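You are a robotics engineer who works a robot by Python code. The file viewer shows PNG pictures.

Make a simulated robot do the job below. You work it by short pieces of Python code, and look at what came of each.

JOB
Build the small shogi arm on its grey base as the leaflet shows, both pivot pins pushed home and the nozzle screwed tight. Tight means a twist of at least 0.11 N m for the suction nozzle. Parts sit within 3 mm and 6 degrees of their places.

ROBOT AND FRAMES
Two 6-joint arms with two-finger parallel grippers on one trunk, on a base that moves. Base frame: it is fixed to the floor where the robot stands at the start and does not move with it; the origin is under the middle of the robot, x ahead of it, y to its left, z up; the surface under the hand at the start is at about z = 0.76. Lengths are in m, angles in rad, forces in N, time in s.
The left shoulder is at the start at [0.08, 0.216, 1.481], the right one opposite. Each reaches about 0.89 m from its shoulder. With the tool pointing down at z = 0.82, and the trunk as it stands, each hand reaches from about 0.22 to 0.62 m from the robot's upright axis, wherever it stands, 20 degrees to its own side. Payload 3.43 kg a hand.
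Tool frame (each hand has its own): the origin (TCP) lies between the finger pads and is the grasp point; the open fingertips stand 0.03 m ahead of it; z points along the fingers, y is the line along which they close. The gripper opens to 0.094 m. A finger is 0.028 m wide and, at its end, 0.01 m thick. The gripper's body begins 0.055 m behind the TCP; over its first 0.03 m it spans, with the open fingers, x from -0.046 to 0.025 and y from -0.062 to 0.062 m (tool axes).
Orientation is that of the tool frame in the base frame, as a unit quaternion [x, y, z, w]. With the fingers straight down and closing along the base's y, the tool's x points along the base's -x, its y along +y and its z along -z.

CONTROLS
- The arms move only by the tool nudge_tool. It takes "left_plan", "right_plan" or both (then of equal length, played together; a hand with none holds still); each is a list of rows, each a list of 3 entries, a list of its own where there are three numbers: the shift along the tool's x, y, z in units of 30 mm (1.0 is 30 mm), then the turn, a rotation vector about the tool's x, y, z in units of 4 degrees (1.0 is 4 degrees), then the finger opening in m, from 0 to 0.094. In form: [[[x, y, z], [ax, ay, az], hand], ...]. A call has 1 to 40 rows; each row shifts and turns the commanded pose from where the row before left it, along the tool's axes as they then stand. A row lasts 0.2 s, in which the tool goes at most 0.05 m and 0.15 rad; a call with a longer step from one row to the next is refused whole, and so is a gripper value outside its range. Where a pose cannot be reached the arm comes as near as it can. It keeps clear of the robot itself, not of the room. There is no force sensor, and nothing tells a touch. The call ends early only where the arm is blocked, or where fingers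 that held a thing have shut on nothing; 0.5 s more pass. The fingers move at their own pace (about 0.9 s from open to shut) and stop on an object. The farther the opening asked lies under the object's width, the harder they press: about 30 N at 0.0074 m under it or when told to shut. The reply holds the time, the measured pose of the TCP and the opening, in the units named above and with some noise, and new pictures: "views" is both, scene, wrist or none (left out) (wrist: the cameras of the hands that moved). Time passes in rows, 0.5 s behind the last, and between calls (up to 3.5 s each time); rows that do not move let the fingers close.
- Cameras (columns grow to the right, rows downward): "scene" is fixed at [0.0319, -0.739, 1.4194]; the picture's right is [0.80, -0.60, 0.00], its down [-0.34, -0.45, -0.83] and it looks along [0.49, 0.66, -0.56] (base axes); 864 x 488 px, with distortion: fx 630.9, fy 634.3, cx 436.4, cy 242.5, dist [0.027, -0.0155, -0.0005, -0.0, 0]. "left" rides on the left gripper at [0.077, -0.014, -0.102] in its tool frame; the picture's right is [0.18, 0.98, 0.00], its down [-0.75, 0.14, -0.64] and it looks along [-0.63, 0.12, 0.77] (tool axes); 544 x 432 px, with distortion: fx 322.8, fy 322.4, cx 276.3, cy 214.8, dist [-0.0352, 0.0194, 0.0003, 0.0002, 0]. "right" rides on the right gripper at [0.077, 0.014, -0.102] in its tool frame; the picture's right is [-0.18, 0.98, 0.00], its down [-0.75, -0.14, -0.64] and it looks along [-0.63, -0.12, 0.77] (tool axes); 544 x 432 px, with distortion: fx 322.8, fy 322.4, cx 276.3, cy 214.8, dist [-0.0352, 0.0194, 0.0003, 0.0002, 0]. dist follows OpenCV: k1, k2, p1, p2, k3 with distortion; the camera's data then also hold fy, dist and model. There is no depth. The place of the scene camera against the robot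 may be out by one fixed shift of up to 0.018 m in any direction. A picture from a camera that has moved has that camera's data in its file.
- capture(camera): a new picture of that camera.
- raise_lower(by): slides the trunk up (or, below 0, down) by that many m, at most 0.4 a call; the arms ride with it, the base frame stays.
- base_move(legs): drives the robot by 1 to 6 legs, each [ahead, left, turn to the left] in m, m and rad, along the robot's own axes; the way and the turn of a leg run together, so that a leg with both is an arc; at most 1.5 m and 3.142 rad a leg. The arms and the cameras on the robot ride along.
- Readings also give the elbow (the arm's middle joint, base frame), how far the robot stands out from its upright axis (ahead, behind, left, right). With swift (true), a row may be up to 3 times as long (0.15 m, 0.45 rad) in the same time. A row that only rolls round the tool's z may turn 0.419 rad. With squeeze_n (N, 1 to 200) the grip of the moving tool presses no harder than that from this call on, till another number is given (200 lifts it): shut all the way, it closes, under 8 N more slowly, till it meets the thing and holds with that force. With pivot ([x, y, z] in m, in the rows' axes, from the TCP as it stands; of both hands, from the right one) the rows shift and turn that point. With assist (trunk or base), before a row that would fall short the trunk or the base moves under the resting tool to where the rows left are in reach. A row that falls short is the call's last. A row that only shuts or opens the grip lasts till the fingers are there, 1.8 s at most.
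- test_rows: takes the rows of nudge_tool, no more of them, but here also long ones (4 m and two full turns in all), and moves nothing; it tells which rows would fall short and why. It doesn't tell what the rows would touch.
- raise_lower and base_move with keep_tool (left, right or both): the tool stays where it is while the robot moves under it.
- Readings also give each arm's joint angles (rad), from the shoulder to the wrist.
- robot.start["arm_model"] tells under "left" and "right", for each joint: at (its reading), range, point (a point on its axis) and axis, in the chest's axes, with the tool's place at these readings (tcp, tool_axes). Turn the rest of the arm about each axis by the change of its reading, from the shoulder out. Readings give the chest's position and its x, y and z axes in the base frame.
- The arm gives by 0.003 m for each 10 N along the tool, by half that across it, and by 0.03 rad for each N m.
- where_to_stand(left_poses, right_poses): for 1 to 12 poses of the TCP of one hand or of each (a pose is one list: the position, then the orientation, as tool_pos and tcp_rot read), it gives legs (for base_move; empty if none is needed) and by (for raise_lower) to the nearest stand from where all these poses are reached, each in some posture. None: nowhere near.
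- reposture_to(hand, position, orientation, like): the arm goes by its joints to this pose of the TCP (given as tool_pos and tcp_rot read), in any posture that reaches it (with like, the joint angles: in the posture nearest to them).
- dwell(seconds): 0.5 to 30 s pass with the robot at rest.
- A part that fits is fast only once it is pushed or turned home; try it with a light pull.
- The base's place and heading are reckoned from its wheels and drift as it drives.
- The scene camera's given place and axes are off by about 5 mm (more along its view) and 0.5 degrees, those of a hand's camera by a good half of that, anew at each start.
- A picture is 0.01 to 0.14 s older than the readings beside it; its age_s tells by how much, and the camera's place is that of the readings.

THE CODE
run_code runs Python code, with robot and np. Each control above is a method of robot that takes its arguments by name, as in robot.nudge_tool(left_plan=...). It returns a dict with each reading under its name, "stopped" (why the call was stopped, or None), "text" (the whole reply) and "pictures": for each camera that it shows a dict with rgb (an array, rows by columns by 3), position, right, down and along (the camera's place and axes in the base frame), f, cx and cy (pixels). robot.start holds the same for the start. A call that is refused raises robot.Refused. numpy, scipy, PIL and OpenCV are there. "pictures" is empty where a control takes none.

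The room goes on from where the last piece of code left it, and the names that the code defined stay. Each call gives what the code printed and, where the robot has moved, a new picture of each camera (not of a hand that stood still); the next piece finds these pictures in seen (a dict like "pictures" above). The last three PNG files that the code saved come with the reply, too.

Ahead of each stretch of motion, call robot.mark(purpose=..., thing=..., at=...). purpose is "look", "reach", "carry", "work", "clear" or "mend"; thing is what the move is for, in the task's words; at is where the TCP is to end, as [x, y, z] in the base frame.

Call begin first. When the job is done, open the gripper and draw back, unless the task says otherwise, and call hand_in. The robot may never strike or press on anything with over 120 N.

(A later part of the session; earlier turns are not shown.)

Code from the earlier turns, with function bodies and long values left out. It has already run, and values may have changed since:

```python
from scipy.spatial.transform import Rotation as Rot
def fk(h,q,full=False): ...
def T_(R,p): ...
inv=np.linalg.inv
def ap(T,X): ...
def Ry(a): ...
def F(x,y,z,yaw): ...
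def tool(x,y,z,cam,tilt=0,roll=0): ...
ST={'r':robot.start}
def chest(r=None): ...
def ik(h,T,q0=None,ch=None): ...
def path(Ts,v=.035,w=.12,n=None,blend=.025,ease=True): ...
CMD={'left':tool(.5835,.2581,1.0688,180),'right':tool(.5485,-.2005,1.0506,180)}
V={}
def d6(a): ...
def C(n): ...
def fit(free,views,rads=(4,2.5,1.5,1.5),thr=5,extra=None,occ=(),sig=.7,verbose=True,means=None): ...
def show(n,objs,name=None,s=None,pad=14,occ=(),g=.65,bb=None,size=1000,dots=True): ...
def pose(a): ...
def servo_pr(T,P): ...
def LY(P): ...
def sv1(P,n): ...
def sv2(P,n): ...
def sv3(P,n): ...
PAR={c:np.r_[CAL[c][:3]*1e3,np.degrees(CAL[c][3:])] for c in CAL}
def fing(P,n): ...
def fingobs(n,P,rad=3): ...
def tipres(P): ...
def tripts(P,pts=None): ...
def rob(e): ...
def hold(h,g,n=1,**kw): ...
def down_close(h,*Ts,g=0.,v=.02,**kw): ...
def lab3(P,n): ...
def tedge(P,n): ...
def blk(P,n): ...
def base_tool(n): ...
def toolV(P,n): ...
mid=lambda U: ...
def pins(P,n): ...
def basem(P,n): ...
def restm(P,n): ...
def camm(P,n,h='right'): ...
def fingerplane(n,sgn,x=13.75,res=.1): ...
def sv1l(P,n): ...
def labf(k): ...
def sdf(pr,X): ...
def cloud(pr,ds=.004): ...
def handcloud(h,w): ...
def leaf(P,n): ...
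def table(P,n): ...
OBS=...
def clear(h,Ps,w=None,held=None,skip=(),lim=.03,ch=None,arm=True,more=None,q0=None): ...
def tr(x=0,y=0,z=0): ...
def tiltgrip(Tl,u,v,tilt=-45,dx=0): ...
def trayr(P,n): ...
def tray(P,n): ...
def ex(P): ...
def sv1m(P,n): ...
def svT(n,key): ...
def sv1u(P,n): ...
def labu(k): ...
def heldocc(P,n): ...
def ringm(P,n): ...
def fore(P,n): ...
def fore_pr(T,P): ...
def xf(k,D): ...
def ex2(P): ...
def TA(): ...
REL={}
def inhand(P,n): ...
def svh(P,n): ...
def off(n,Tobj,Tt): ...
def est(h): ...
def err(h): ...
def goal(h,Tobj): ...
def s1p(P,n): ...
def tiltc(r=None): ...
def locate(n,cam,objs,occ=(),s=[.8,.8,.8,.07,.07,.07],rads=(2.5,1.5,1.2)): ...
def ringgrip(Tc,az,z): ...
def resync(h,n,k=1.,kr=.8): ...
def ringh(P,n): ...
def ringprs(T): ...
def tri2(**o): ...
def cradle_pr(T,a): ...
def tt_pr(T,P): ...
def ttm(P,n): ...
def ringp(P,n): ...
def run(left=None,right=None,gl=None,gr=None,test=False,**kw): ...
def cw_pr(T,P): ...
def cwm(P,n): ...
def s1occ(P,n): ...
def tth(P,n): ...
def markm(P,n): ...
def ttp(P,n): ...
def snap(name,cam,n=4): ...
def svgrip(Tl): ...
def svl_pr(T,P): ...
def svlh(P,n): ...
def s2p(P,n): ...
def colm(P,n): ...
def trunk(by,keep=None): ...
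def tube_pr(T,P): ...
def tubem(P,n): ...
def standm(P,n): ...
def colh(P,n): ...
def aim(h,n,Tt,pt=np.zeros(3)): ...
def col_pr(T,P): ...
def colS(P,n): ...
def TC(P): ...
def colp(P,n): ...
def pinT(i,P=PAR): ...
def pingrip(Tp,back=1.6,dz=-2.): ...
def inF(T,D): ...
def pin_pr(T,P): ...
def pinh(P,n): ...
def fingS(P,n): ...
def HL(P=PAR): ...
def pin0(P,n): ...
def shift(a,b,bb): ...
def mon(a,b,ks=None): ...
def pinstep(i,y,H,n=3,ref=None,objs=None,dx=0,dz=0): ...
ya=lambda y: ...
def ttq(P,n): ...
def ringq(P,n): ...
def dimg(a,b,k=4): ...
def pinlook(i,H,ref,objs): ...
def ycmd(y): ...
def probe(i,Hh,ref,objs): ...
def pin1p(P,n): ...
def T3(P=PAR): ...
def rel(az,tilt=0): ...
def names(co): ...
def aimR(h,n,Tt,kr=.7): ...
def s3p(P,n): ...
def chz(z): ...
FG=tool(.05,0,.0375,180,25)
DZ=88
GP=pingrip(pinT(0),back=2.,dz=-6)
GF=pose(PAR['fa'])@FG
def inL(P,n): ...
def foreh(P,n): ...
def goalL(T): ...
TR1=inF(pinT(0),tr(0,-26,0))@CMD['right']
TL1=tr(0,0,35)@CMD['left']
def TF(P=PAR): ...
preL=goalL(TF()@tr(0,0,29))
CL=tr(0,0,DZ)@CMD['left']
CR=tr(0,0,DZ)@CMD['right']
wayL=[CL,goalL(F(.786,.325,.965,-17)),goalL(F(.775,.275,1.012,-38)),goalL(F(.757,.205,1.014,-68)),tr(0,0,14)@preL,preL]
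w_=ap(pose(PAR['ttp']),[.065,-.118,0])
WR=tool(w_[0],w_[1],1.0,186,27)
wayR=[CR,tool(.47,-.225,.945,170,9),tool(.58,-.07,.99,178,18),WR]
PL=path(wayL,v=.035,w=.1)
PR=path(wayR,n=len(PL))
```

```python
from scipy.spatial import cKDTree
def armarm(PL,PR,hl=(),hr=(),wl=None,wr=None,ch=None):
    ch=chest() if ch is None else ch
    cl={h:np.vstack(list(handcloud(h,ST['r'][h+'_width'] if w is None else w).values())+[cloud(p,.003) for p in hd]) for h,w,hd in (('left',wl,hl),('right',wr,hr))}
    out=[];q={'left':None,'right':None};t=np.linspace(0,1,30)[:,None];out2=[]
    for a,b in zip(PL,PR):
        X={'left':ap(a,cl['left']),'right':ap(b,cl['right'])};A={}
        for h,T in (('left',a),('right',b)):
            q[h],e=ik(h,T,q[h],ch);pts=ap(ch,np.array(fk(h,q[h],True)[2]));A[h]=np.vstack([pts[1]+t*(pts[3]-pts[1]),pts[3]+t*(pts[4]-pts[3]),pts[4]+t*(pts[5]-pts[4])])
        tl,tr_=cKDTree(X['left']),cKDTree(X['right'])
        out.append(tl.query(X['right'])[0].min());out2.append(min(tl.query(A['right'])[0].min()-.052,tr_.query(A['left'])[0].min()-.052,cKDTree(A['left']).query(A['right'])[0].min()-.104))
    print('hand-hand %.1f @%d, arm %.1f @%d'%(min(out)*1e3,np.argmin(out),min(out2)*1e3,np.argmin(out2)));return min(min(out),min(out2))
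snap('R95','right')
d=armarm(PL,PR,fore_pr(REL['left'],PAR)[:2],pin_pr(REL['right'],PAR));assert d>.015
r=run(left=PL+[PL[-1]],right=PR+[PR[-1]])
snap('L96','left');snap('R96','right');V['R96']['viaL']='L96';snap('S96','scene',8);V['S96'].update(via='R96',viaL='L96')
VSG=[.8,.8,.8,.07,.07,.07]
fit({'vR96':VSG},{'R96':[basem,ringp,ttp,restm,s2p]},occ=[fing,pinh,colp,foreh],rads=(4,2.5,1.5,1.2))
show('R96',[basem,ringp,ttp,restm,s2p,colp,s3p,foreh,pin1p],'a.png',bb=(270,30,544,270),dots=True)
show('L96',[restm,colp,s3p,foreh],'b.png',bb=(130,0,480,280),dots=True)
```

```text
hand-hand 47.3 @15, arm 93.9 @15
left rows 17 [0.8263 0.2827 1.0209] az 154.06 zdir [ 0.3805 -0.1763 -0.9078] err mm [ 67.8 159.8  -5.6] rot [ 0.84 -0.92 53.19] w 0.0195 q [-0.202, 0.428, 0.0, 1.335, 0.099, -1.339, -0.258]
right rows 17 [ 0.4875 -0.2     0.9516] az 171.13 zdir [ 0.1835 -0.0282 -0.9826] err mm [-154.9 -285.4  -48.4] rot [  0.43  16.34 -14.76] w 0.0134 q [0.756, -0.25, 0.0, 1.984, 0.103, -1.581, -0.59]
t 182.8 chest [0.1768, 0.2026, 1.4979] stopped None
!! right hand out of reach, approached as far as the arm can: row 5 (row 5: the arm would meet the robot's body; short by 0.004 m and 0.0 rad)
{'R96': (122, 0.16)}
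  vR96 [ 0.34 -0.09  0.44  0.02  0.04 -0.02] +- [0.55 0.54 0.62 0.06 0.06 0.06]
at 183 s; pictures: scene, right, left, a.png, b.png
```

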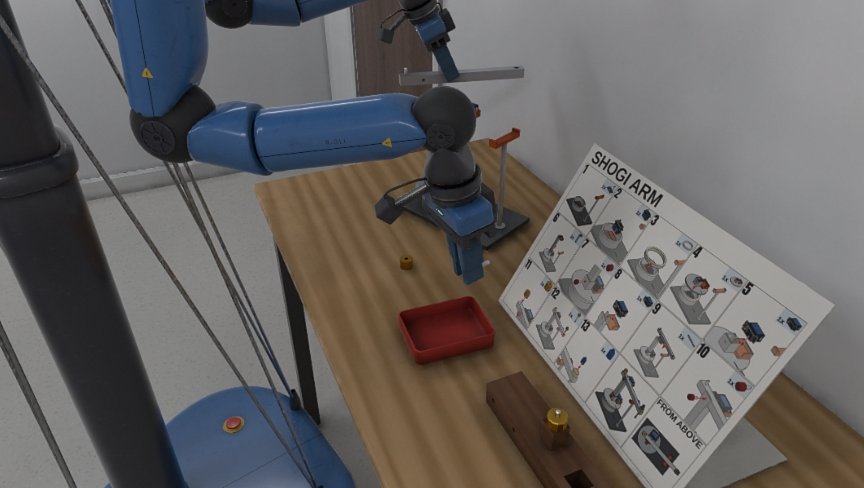

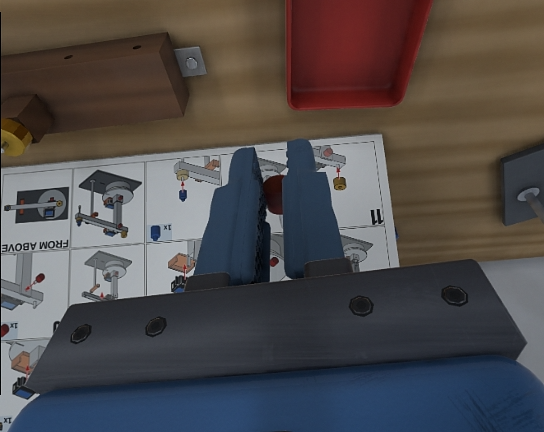

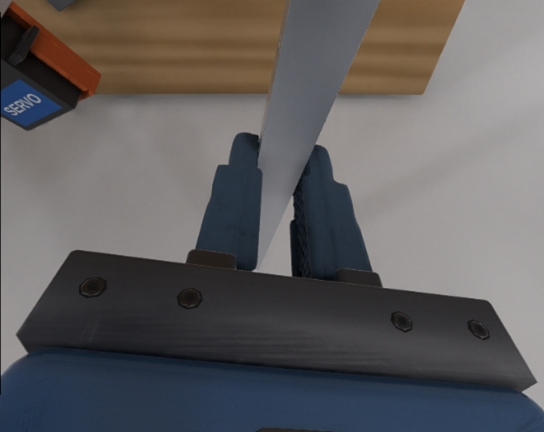

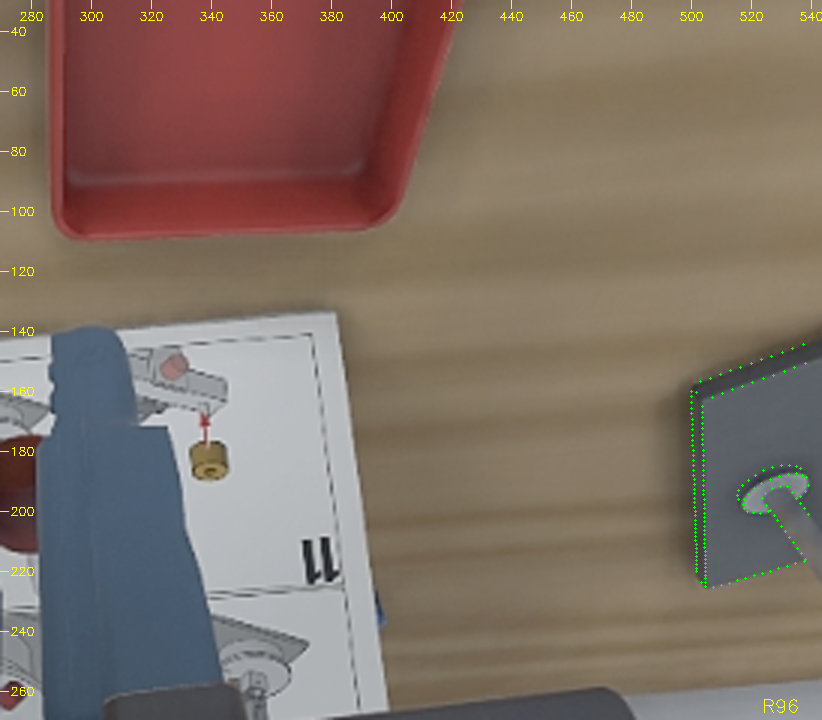

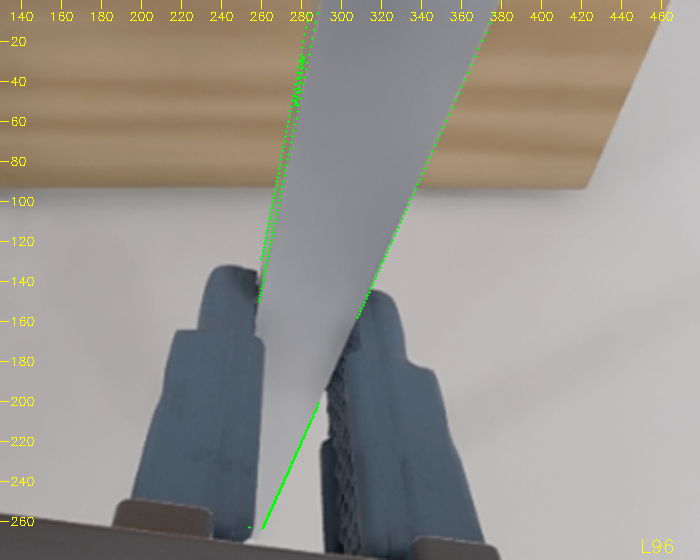

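```python
CMD['left']=base_tool('L96').copy();CMD['right']=base_tool('R96').copy()
wayL=[CMD['left'],goalL(F(.772,.262,1.014,-44)),goalL(F(.757,.205,1.014,-68)),tr(0,0,14)@preL,preL]
wayR=[CMD['right'],tool(.56,-.17,.975,174,10),tool(.615,-.05,.995,180,17),WR]
PL=path(wayL,v=.035,w=.1);PR=path(wayR,n=len(PL));print(len(PL),max(np.linalg.norm(a[:3,3]-b[:3,3]) for a,b in zip(PR,PR[1:])))
clear('left',PL,held=fore_pr(REL['left'],PAR)[:2]);clear('right',PR,held=pin_pr(REL['right'],PAR))
d=armarm(PL,PR,fore_pr(REL['left'],PAR)[:2],pin_pr(REL['right'],PAR));assert d>.015
r=run(left=PL+[PL[-1]],right=PR+[PR[-1]])
snap('L97','left');snap('R97','right');V['R97']['viaL']='L97';snap('S97','scene',8);V['S97'].update(via='R97',viaL='L97')
fit({'vR97':VSG},{'R97':[basem,ringp,ttp,restm,s2p]},occ=[fing,pinh,colp,foreh],rads=(4,2.5,1.5,1.2))
show('R97',[basem,ringp,ttp,restm,s2p,colp,s3p,foreh,pin1p],'a.png',bb=(270,30,544,270),dots=True)
show('L97',[restm,colp,s3p,foreh],'b.png',bb=(130,0,480,280),dots=True)
```

```text
12 0.03542016348994917
clear: {'held-col': (np.float64(7.5), 11), 'held-s3': (np.float64(10.1), 11), 'fing-s3': (np.float64(22.8), 11), 'held-rest': (np.float64(28.9), 11)}
  ik err 0.0000 qmin [-0.41  0.43  1.2   0.11 -1.52 -0.96] qmax [-0.21  0.52  1.39  0.36 -1.35 -0.28] last [-0.41  0.52  1.2   0.36 -1.48 -0.96]
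clear: {}
  ik err 0.0000 qmin [-0.29 -0.24  1.96 -0.09 -1.65 -0.56] qmax [ 0.72 -0.13  2.01  0.1  -1.38  0.19] last [-0.29 -0.13  1.97 -0.09 -1.38  0.19]
hand-hand 47.3 @11, arm 93.9 @11
left rows 13 [0.7585 0.1213 1.026 ] az 101.23 zdir [ 0.0771 -0.4143 -0.9069] err mm [ 0.  -1.6 -0.5] rot [ 0.04 -0.38  0.36] w 0.0195 q [-0.41, 0.518, 0.0, 1.199, 0.361, -1.471, -0.958]
right rows 13 [0.6432 0.0858 1.0001] az -173.83 zdir [ 0.451   0.0514 -0.891 ] err mm [0.8 0.4 0.1] rot [0.17 0.02 0.17] w 0.0134 q [-0.284, -0.127, 0.0, 1.969, -0.08, -1.375, 0.176]
t 185.6 chest [0.1766, 0.2029, 1.4979] stopped None
{'R97': (566, 0.17)}
  vR97 [ 0.53  0.11  0.26  0.04  0.02 -0.01] +- [0.29 0.29 0.18 0.05 0.05 0.04]
at 186 s; pictures: scene, right, left, a.png, b.png
```

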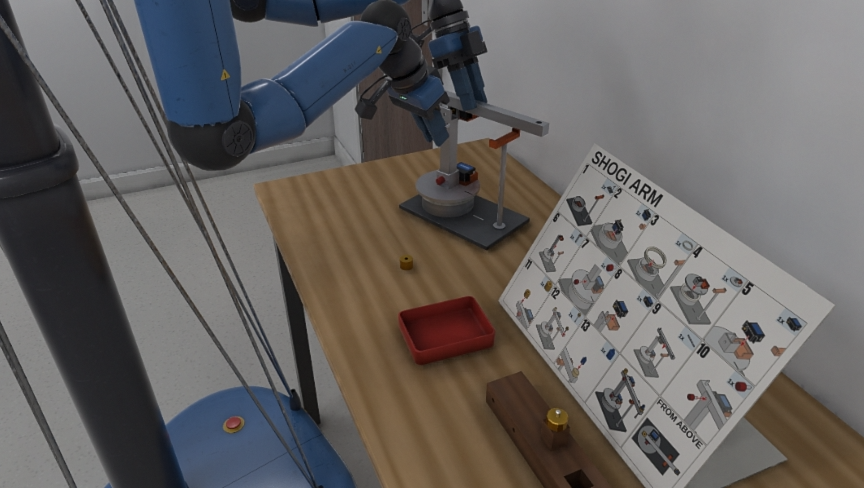

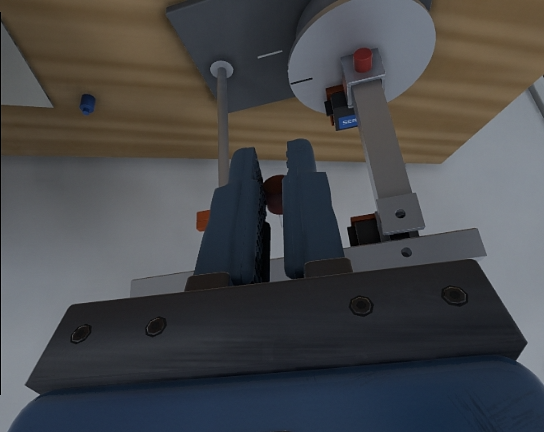

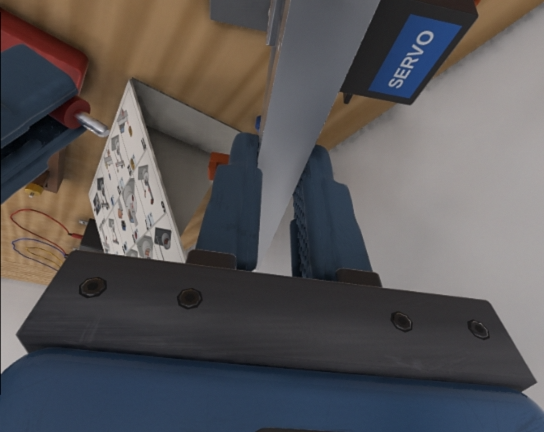

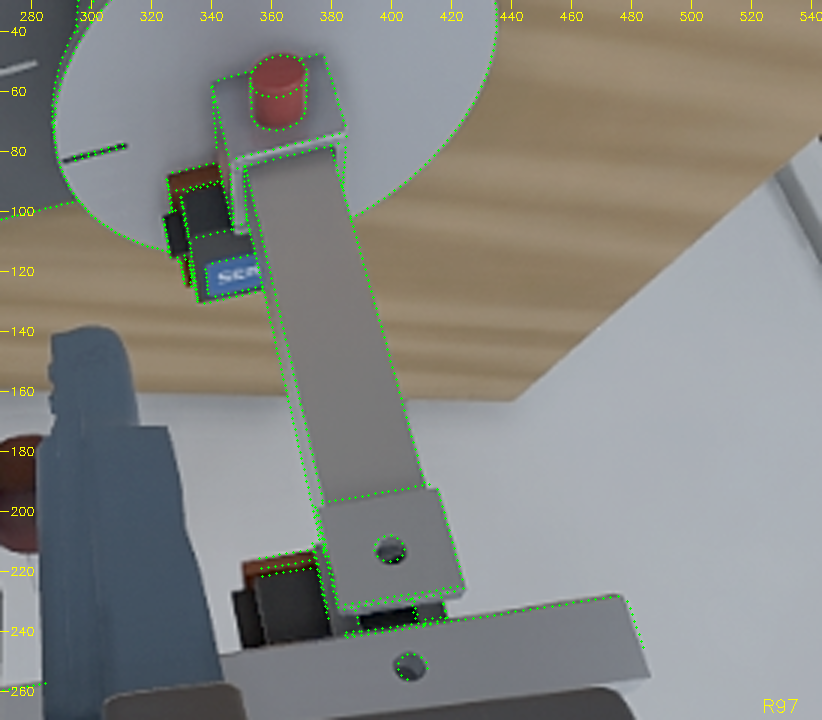

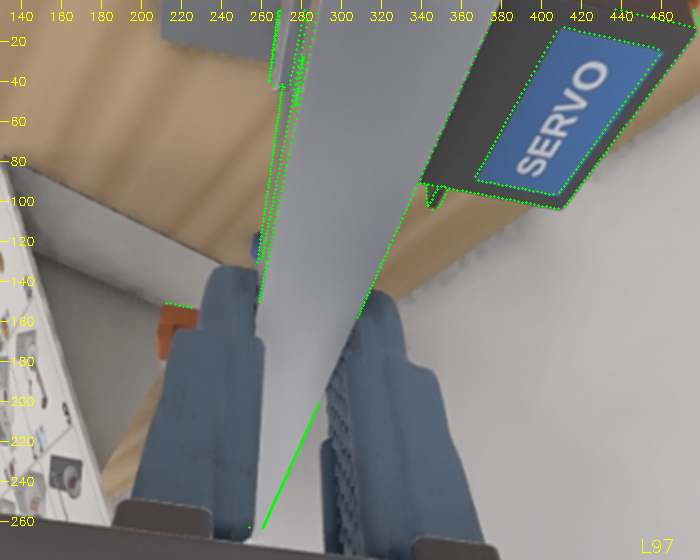

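```python
PAR['fad'][4]=-35.5;PAR['fad'][5]=12.
def pinR(P,n): return pin_pr(inhand(P,V[n].get('via',n)),P)
V['L97']['via']='R97'
def jfit(i,colS=[.1,.1,.2,.15,.15,.2],hlS=[.5,.1,.3,.15,.3,.15],verbose=True):
    L_,R_='L%d'%i,'R%d'%i
    fit({'v'+L_:VSG,'v'+R_:VSG,'hl':hlS,'colp':colS,'s3p':[.15,.15,.3,.2,.2,.15]},{R_:[basem,ringp,ttp,restm,s2p,colp,foreh],L_:[colp,s3p,foreh,restm,basem]},occ=[fing,pinR,s3p],rads=(3,2,1.5,1.2),verbose=verbose)
    off(0,inL(PAR,L_),TF())
jfit(97)
show('R97',[colp,s3p,foreh],'a.png',bb=(340,180,500,270),dots=True)
show('L97',[restm,colp,s3p,foreh],'b.png',bb=(240,0,480,120),dots=True)
show('L97',[pinR],'c.png',bb=(40,85,125,150),dots=True)
```

```text
{'R97': (886, 0.16), 'L97': (463, 0.16)}
  vL97 [ 0.41 -0.18  0.42  0.01 -0.01  0.03] +- [0.23 0.26 0.2  0.05 0.04 0.06]
  vR97 [ 0.49  0.04  0.39  0.03  0.02 -0.02] +- [0.26 0.26 0.16 0.04 0.05 0.04]
  hl [ 0.79  0.06 -0.13 -0.01  0.09 -0.03] +- [0.21 0.04 0.13 0.12 0.07 0.04]
  colp [-0.07 -0.56  2.19 -1.22  0.04 -0.2 ] +- [0.08 0.1  0.12 0.07 0.05 0.12]
  s3p [ 0.   -0.44  0.93 -0.55 -0.04  0.01] +- [0.13 0.1  0.18 0.16 0.15 0.13]
offset in target frame mm [ 1.28 -0.32 27.36] deg [0.43 0.11 0.38]
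at 186 s; pictures: a.png, b.png, c.png
```

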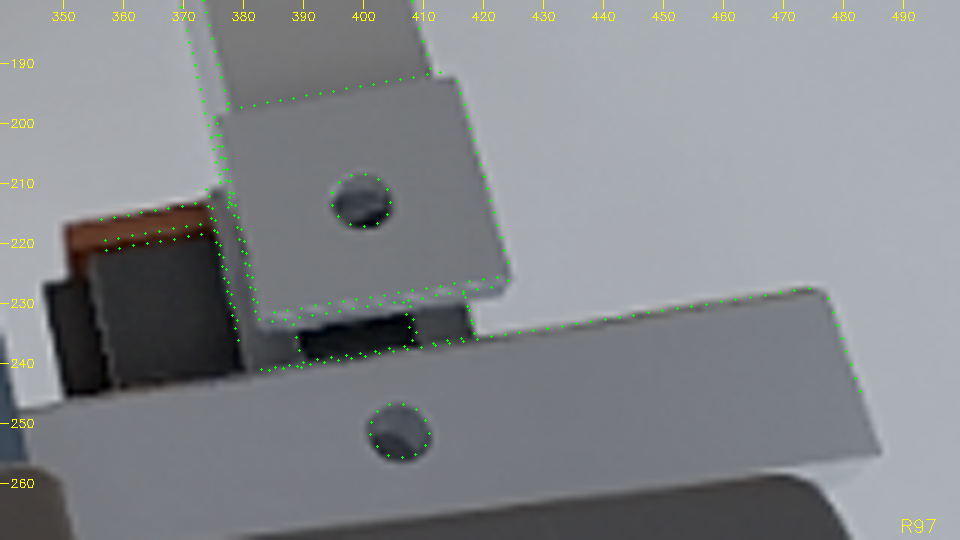

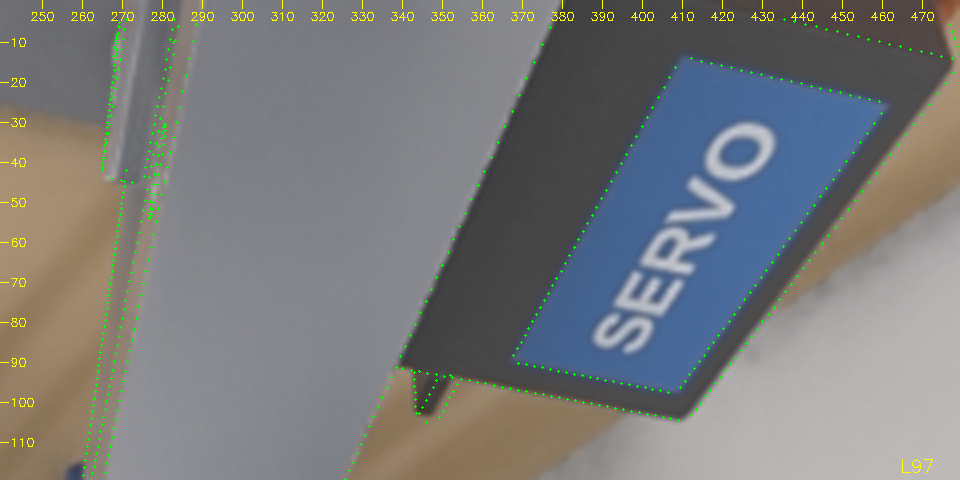

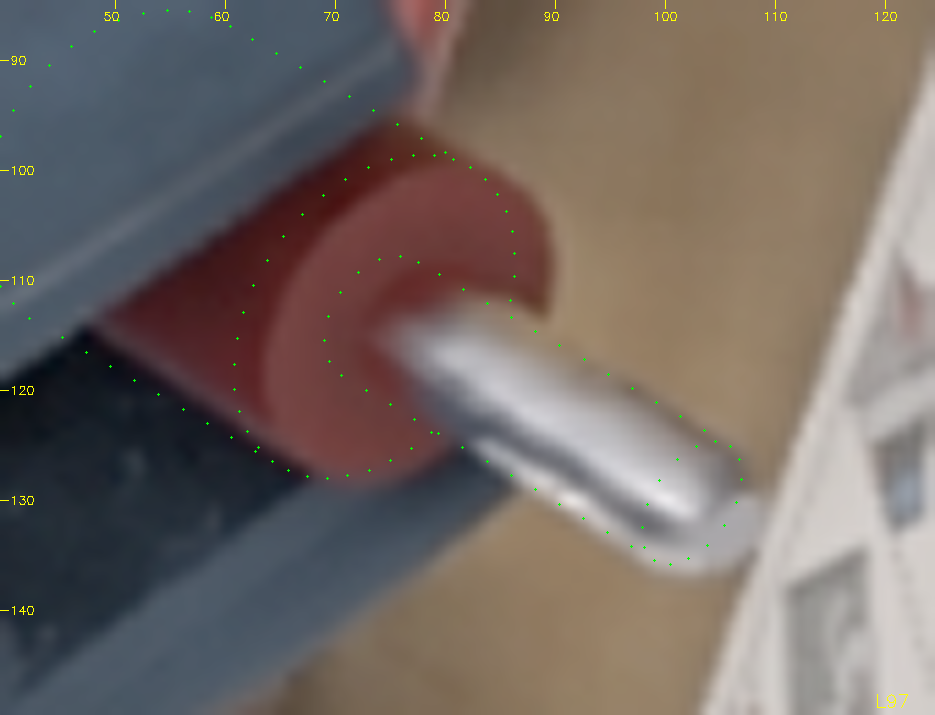

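```python
def aimL(n,Tt,kr=.7):
    Ti=inL(PAR,n);Rv=(Rot.from_matrix(Tt[:3,:3])*Rot.from_matrix(Ti[:3,:3]).inv()).as_rotvec()*kr
    D=T_(np.eye(3),Tt[:3,3])@T_(Rot.from_rotvec(Rv).as_matrix(),[0,0,0])@T_(np.eye(3),-Ti[:3,3]);return D@V[n]['cmd']['left']
def both(i):
    snap('L%d'%i,'left');snap('R%d'%i,'right');V['R%d'%i]['viaL']='L%d'%i;V['L%d'%i]['via']='R%d'%i
T1=aimL('L97',TF()@tr(0,0,23.5))
r=run(left=path([CMD['left'],T1],n=2,ease=False)+[T1]);both(98);jfit(98);print(tiltc())
show('R98',[colp,s3p,foreh],'a.png',bb=(340,180,500,270),dots=True)
show('L98',[restm,colp,s3p,foreh],'b.png',bb=(240,0,480,130),dots=True)
```

```text
left rows 3 [0.7583 0.1245 1.0222] az 100.63 zdir [ 0.0663 -0.422  -0.9042] err mm [-0.1  0.2 -0.5] rot [-0.26 -0.24  0.03] w 0.0195 q [-0.403, 0.52, 0.0, 1.185, 0.372, -1.466, -0.976]
t 186.3 chest [0.1768, 0.2029, 1.4979] stopped None
{'R98': (879, 0.15), 'L98': (500, 0.18)}
  vL98 [ 0.39 -0.4   0.93  0.04  0.03  0.05] +- [0.23 0.26 0.19 0.05 0.04 0.06]
  vR98 [ 0.01 -0.04  0.17  0.03 -0.03 -0.02] +- [0.25 0.26 0.16 0.04 0.04 0.04]
  hl [ 1.04  0.06 -0.14 -0.04  0.1  -0.03] +- [0.19 0.04 0.13 0.12 0.07 0.04]
  colp [-0.08 -0.59  2.33 -1.27  0.01 -0.2 ] +- [0.08 0.1  0.12 0.07 0.05 0.12]
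  s3p [ 0.04 -0.49  0.64 -0.66 -0.1  -0.05] +- [0.13 0.09 0.16 0.15 0.13 0.12]
offset in target frame mm [-0.46  0.42 22.99] deg [ 0.05 -0.16 -0.17]
[3. 0.]
at 186 s; pictures: scene, left, a.png, b.png
```

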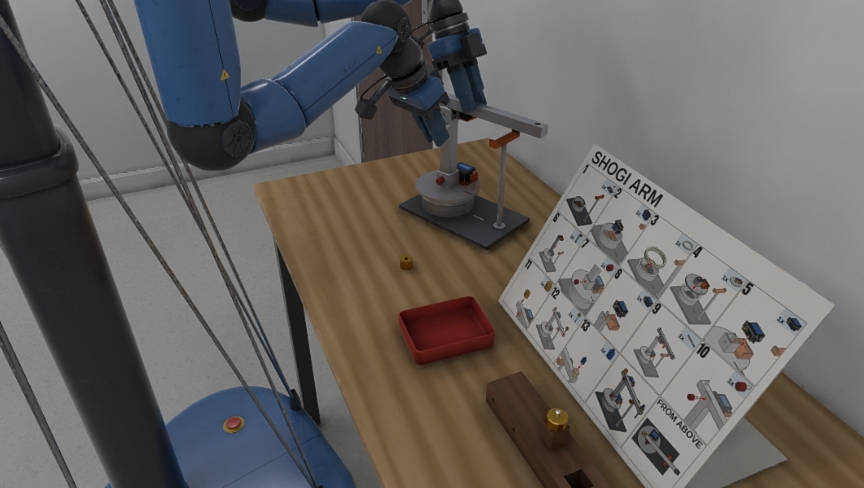

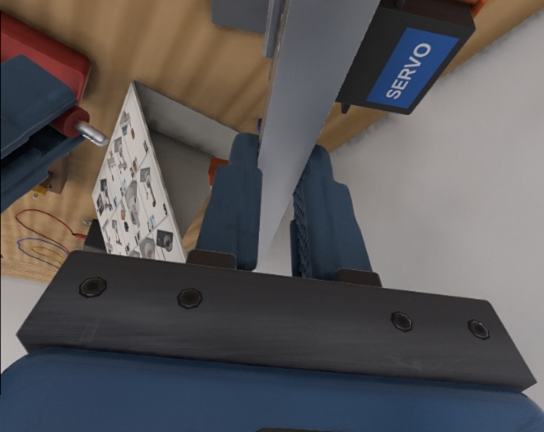

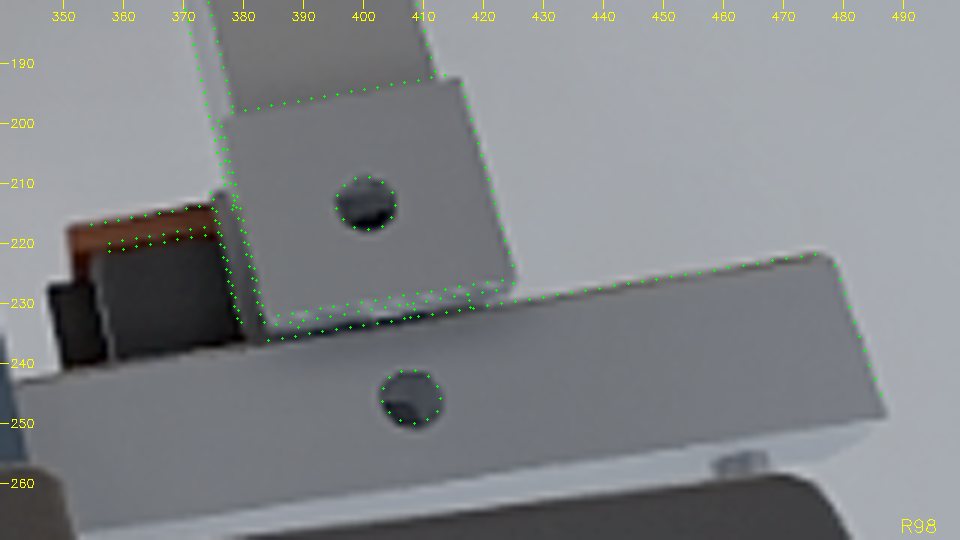

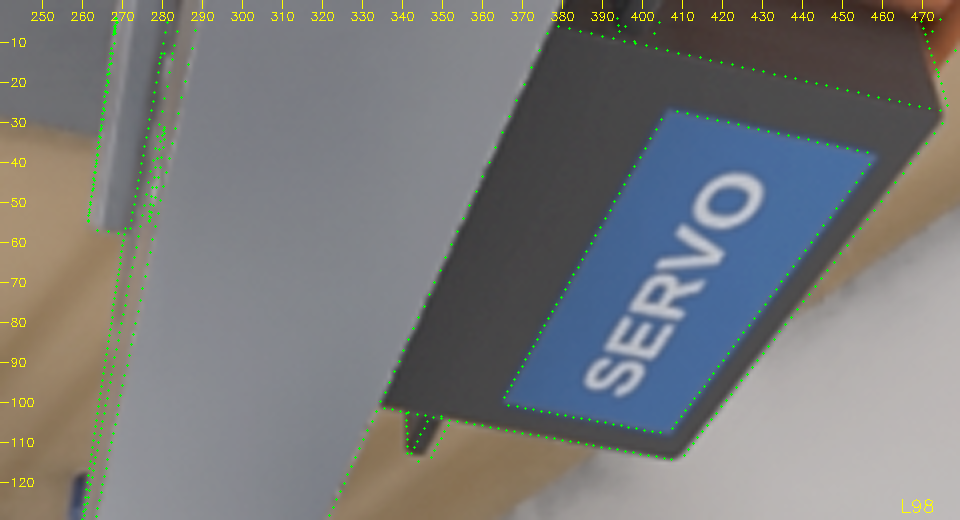

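```python
A_=lambda z,n='L98':aimL(n,TF()@tr(0,-.1,z),kr=.3)
r=run(left=[A_(22.6),A_(21),A_(18.5),A_(16),A_(16)]);both(99);jfit(99,colS=[.1,.1,.2,.3,.3,.3]);print(tiltc())
show('R99',[colp,s3p,foreh],'a.png',bb=(340,180,500,270),dots=True)
show('L99',[restm,colp,s3p,foreh],'b.png',bb=(240,0,480,150),dots=True)
```

```text
left rows 5 [0.7582 0.1237 1.0151] az 100.61 zdir [ 0.0648 -0.4209 -0.9048] err mm [ 0.3  0.  -0.6] rot [-0.23 -0.18 -0.04] w 0.0195 q [-0.407, 0.518, 0.0, 1.166, 0.372, -1.447, -0.979]
t 187.4 chest [0.1767, 0.2028, 1.4979] stopped None
{'R99': (936, 0.16), 'L99': (610, 0.19)}
  vL99 [ 0.19 -0.5   0.01  0.04  0.06  0.04] +- [0.21 0.27 0.16 0.05 0.04 0.06]
  vR99 [-0.02 -0.02  0.32  0.03 -0.03 -0.02] +- [0.25 0.26 0.16 0.05 0.05 0.04]
  hl [ 0.94  0.03  0.22  0.03  0.3  -0.  ] +- [0.16 0.04 0.11 0.12 0.06 0.04]
  colp [-0.1  -0.6   2.48 -0.91  0.01  0.11] +- [0.08 0.1  0.12 0.08 0.06 0.11]
  s3p [ 0.16 -0.73  0.96 -0.26  0.   -0.  ] +- [0.1  0.08 0.13 0.14 0.12 0.11]
offset in target frame mm [ 0.76  0.05 16.83] deg [-0.34  0.14 -0.47]
[ 3. -1.]
at 187 s; pictures: scene, left, a.png, b.png
```

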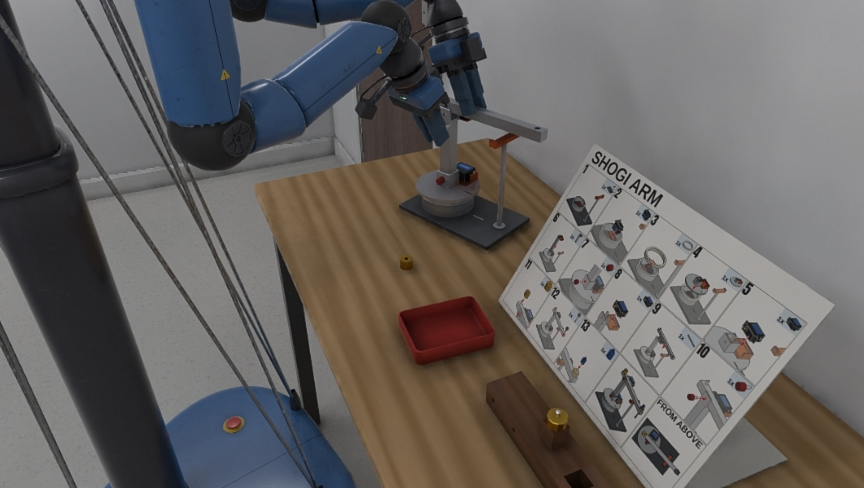

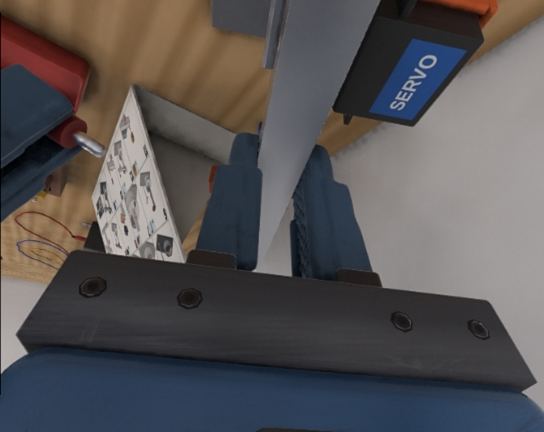

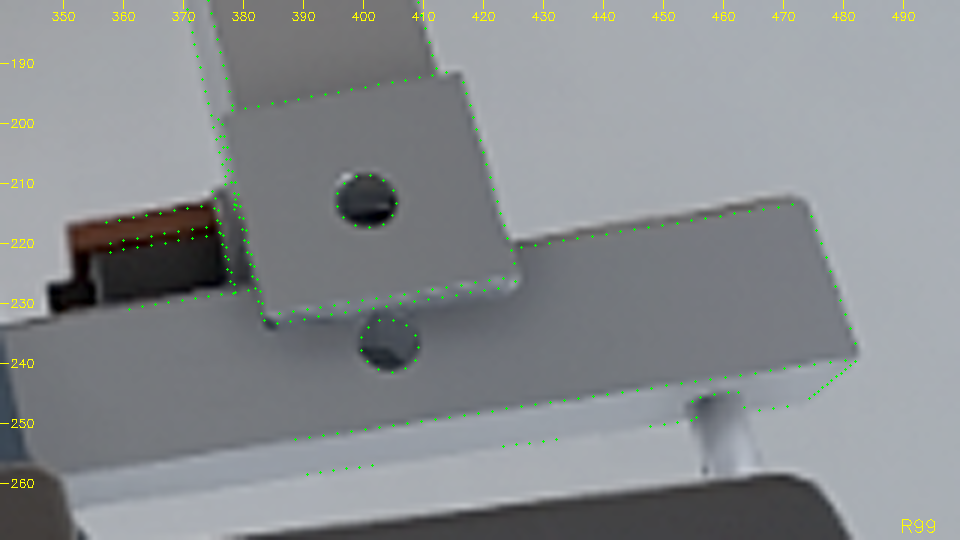

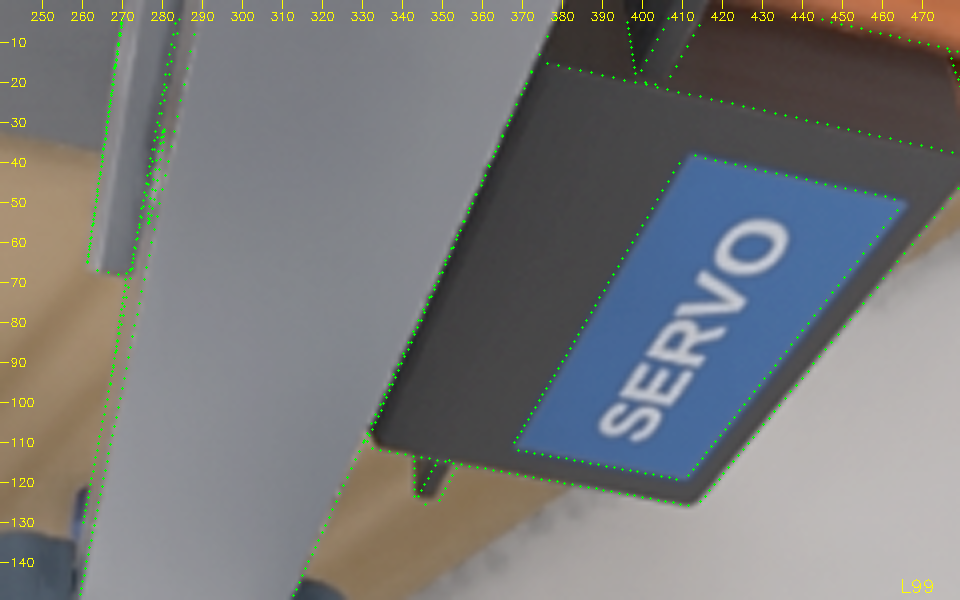

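```python
Cl=CMD['left'].copy();Tf=TF()
mv=lambda x,y,z:tr(*(Tf[:3,:3]@np.array([x,y,z])))@Cl
r=run(left=[mv(-.5,0,-3),mv(-.5,0,-6),mv(-.5,0,-8)]);print(tiltc(),err('left'));assert err('left')[2]<2
r=run(left=[mv(-.5,.1,-11),mv(-.5,.2,-14),mv(-.5,.2,-14)])
both(100);jfit(100,colS=[.1,.1,.2,.3,.3,.3]);print(tiltc());off(0,inL(PAR,'L100'),TA())
show('R100',[colp,s3p,foreh],'a.png',bb=(340,180,500,270),dots=True)
```

```text
left rows 3 [0.7582 0.1241 1.0075] az 100.79 zdir [ 0.0666 -0.4193 -0.9054] err mm [ 0.5 -0.  -0.2] rot [-0.15 -0.22  0.14] w 0.0195 q [-0.407, 0.518, 0.0, 1.141, 0.374, -1.424, -0.99]
t 188.3 chest [0.1768, 0.2028, 1.4979] stopped None
[ 4. -1.] [ 0.3 -0.4 -0.4]
left rows 3 [0.7582 0.1245 1.0012] az 100.65 zdir [ 0.0675 -0.4206 -0.9047] err mm [ 0.4  0.3 -0.5] rot [-0.22 -0.34 -0.  ] w 0.0195 q [-0.405, 0.518, 0.0, 1.122, 0.375, -1.407, -0.997]
t 189.1 chest [0.1768, 0.2028, 1.4979] stopped None
{'R100': (975, 0.17), 'L100': (706, 0.18)}
  vL100 [ 0.36 -0.45 -0.42  0.05  0.03 -0.01] +- [0.19 0.26 0.15 0.05 0.04 0.06]
  vR100 [ 0.19 -0.04  0.31  0.02 -0.06 -0.01] +- [0.25 0.26 0.15 0.05 0.05 0.04]
  hl [ 1.51 -0.02  0.11 -0.01  0.26  0.04] +- [0.15 0.05 0.11 0.12 0.06 0.04]
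  colp [-0.05 -0.54  2.76 -1.04 -0.03  0.19] +- [0.08 0.09 0.12 0.07 0.06 0.09]
  s3p [ 0.04 -0.56  0.73 -0.17 -0.09  0.01] +- [0.1  0.08 0.11 0.13 0.1  0.09]
offset in target frame mm [0.06 0.06 2.97] deg [-0.18  0.1  -0.44]
[ 4. -1.]
offset in target frame mm [  0.01   1.99 193.83] deg [-1.22  0.07  0.04]
at 189 s; pictures: scene, left, a.png
```

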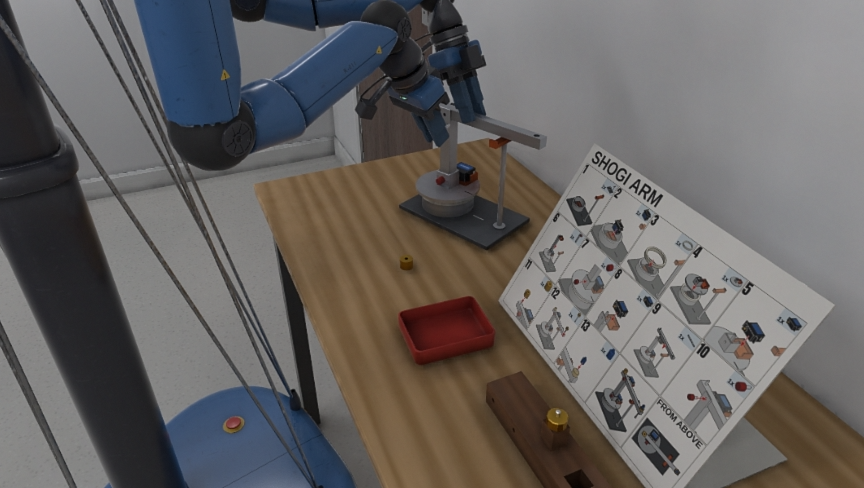

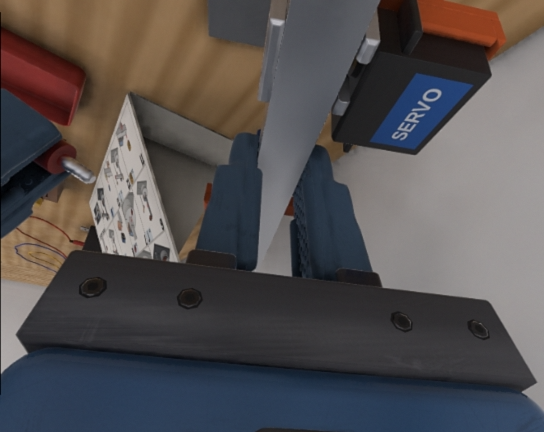

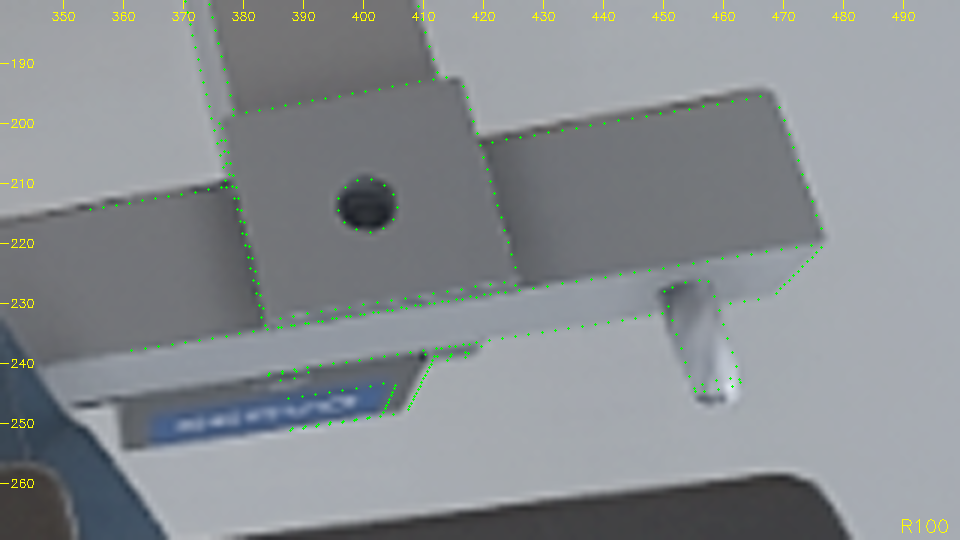

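```python
Tt=TA()@tr(-.05,-.4,190.2)
T1=aimL('L100',Tt@tr(0,0,1.5),kr=.9);T2=aimL('L100',Tt@tr(0,0,-1.2),kr=.9)
r=run(left=path([CMD['left'],T1],n=2,ease=False)+[T2,T2])
PAR['colp'][3]=0
both(101);jfit(101,colS=[.1,.1,.2,.3,.3,.3]);jfit(101,colS=[.1,.1,.2,.3,.3,.3],verbose=False);print(tiltc());off(0,inL(PAR,'L101'),TA())
show('R101',[colp,s3p,foreh],'a.png',bb=(340,180,500,270),dots=True)
show('L101',[restm,colp,s3p,foreh],'b.png',bb=(190,0,500,230),dots=True)
```

```text
left rows 4 [0.7549 0.1237 0.999 ] az 100.71 zdir [ 0.0832 -0.4166 -0.9053] err mm [0.2 0.  2.1] rot [-0.11 -0.22  0.08] w 0.0195 q [-0.414, 0.503, 0.0, 1.138, 0.361, -1.393, -0.993]
t 190.0 chest [0.1748, 0.2029, 1.4995] stopped None
{'R101': (956, 0.17), 'L101': (755, 0.23)}
  vL101 [ 0.39 -0.2   0.21 -0.01  0.06  0.02] +- [0.19 0.26 0.15 0.05 0.04 0.06]
  vR101 [-0.08 -0.2   0.74  0.03 -0.04 -0.02] +- [0.25 0.26 0.15 0.05 0.05 0.04]
  hl [ 1.28 -0.01  0.2  -0.05  0.15 -0.02] +- [0.15 0.05 0.11 0.13 0.06 0.04]
  colp [-0.06 -0.51  2.76 -0.04 -0.02  0.2 ] +- [0.08 0.09 0.12 0.07 0.06 0.09]
  s3p [ 0.15 -0.47  0.47 -0.16 -0.09  0.08] +- [0.1  0.07 0.11 0.12 0.1  0.09]
offset in target frame mm [0.18 0.09 0.58] deg [-0.12  0.16 -0.48]
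offset in target frame mm [ 0.13 -0.03  0.52] deg [ 0.02  0.12 -0.2 ]
[-3.  1.]
offset in target frame mm [  0.09  -0.27 191.4 ] deg [-0.16  0.1  -0.05]
at 190 s; pictures: scene, left, a.png, b.png
```

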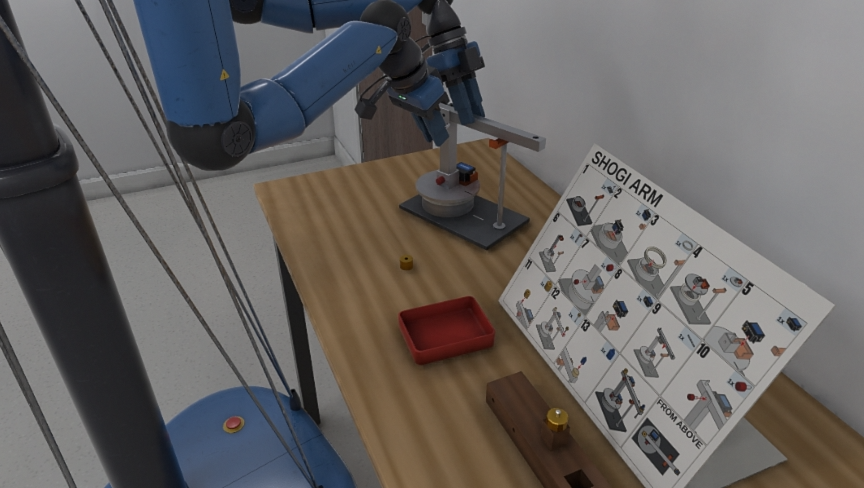

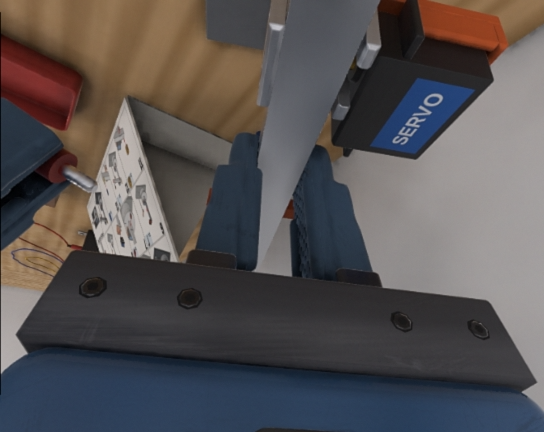

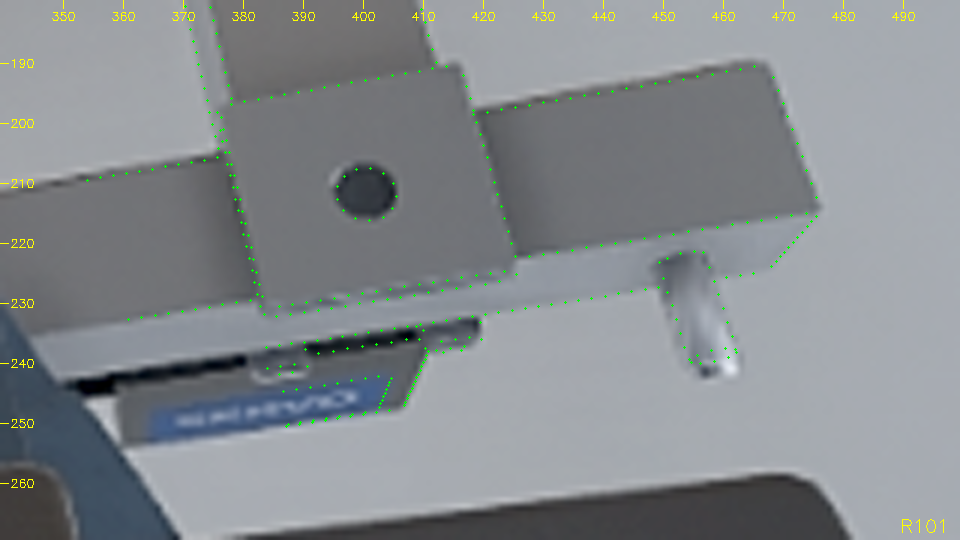

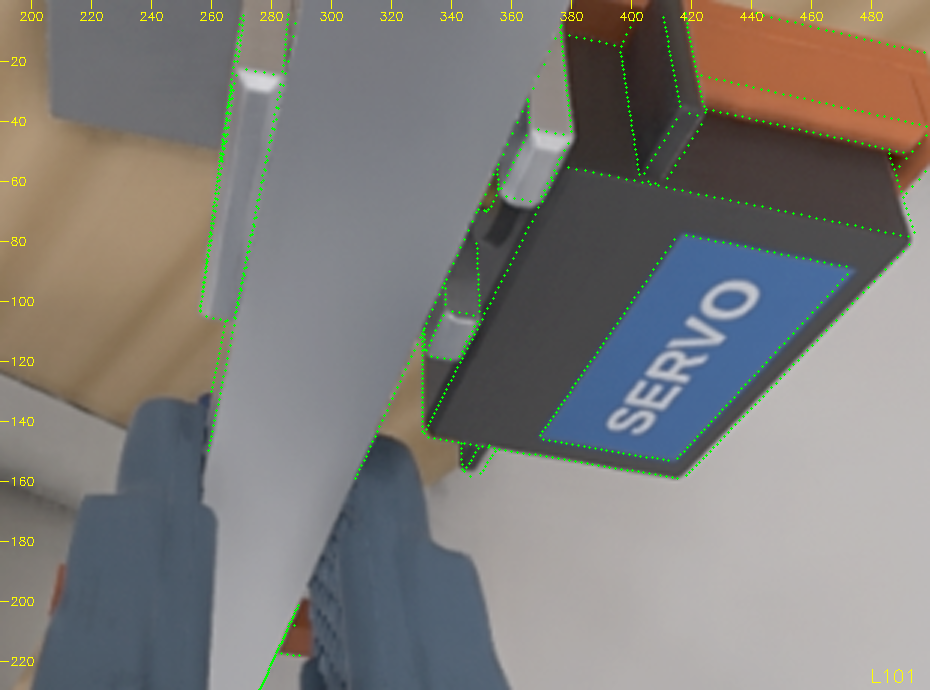

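```python
D=inv(TF())@inL(PAR,'L101');PAR['fp']=np.r_[D[:3,3]*1e3,Rot.from_matrix(D[:3,:3]).as_rotvec(degrees=True)]
def TFp(P=PAR): return TF(P)@d6(P['fp'])
def forep(P,n): return fore_pr(TFp(P),P)
OBS['fore']=forep
def HU(P=PAR): return TC(P)@tr(0,-P['cod'][4],P['cod'][8])
Cl=tr(0,0,2)@CMD['left'];Xa=TA()[:3,0]
endL=tr(*(Xa*-215+np.array([-10,0,50])))@Cl
PL=[Cl,Cl]+path([Cl,tr(*(Xa*-8+[0,0,36]))@Cl,tr(*(Xa*-60+[0,0,50]))@Cl,endL],v=.04)
preR=goal('right',HU()@tr(0,-26,0))
PR=path([CMD['right'],goal('right',HU()@tr(8,-50,3))@T_(Ry(0),[0,0,0]),preR],v=.03,w=.08)
k=6;PR=[CMD['right']]*k+PR+[preR];PL=PL+[endL]*(len(PR)-len(PL));print(len(PL),len(PR))
clear('left',PL[2:],w=.036);clear('right',PR,held=pin_pr(REL['right'],PAR))
d=armarm(PL,PR,(),pin_pr(REL['right'],PAR),wl=.036);assert d>.02
robot.mark(purpose='carry',thing='upper pivot pin',at=goal('right',HU())[:3,3].tolist())
r=run(left=PL,right=PR,gl=[0]+[.036]*(len(PL)-1))
both(102);snap('S102','scene',8);V['S102'].update(via='R102',viaL='L102')
fit({'vR102':VSG},{'R102':[basem,ringp,ttp,restm,s2p]},occ=[fing,pinh,colp,forep],rads=(4,2.5,1.5,1.2))
show('R102',[basem,ringp,ttp,restm,s2p,colp,s3p,forep,pin1p,pinh],'a.png',bb=(100,0,450,270),dots=True)
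show('L102',[restm,colp,s3p,forep,ttp,pinR],'b.png',bb=(100,0,480,280),dots=True)
```

```text
15 15
clear: {'fing-s3': (np.float64(7.6), 0), 'fing-fore': (np.float64(7.9), 0), 'fing-col': (np.float64(15.4), 0)}
  ik err 0.0000 qmin [-0.41  0.25  1.17  0.36 -1.82 -1.25] qmax [ 0.    0.5   1.69  0.44 -1.43 -0.97] last [ 0.    0.25  1.69  0.44 -1.82 -1.25]
clear: {'held-col': (np.float64(10.5), 13), 'held-fore': (np.float64(14.5), 13), 'fing-col': (np.float64(26.8), 13), 'held-s3': (np.float64(29.9), 13)}
  ik err 0.0000 qmin [-0.39 -0.13  1.53 -0.09 -1.75  0.18] qmax [-0.29  0.27  1.96 -0.02 -1.37  0.2 ] last [-0.39  0.27  1.53 -0.02 -1.72  0.2 ]
hand-hand 43.1 @2, arm 81.8 @0
left rows 15 [0.7041 0.3342 1.0475] az 100.71 zdir [ 0.0832 -0.4166 -0.9053] err mm [-0.3 -0.7 -1.4] rot [-0.11 -0.22  0.08] w 0.0356 q [0.0, 0.239, 0.0, 1.698, 0.443, -1.822, -1.25]
right rows 15 [0.6892 0.1612 0.993 ] az -168.99 zdir [ 0.0791  0.0117 -0.9968] err mm [-0.   0.1 -0.2] rot [-0.14  0.11  0.24] w 0.0134 q [-0.389, 0.271, 0.0, 1.538, -0.019, -1.731, 0.195]
t 193.5 chest [0.1757, 0.2025, 1.4984] stopped None
{'R102': (799, 0.13)}
  vR102 [-0.97  0.14  0.31  0.06  0.1   0.04] +- [0.17 0.22 0.09 0.04 0.03 0.03]
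at 193 s; pictures: scene, right, left, a.png, b.png
```

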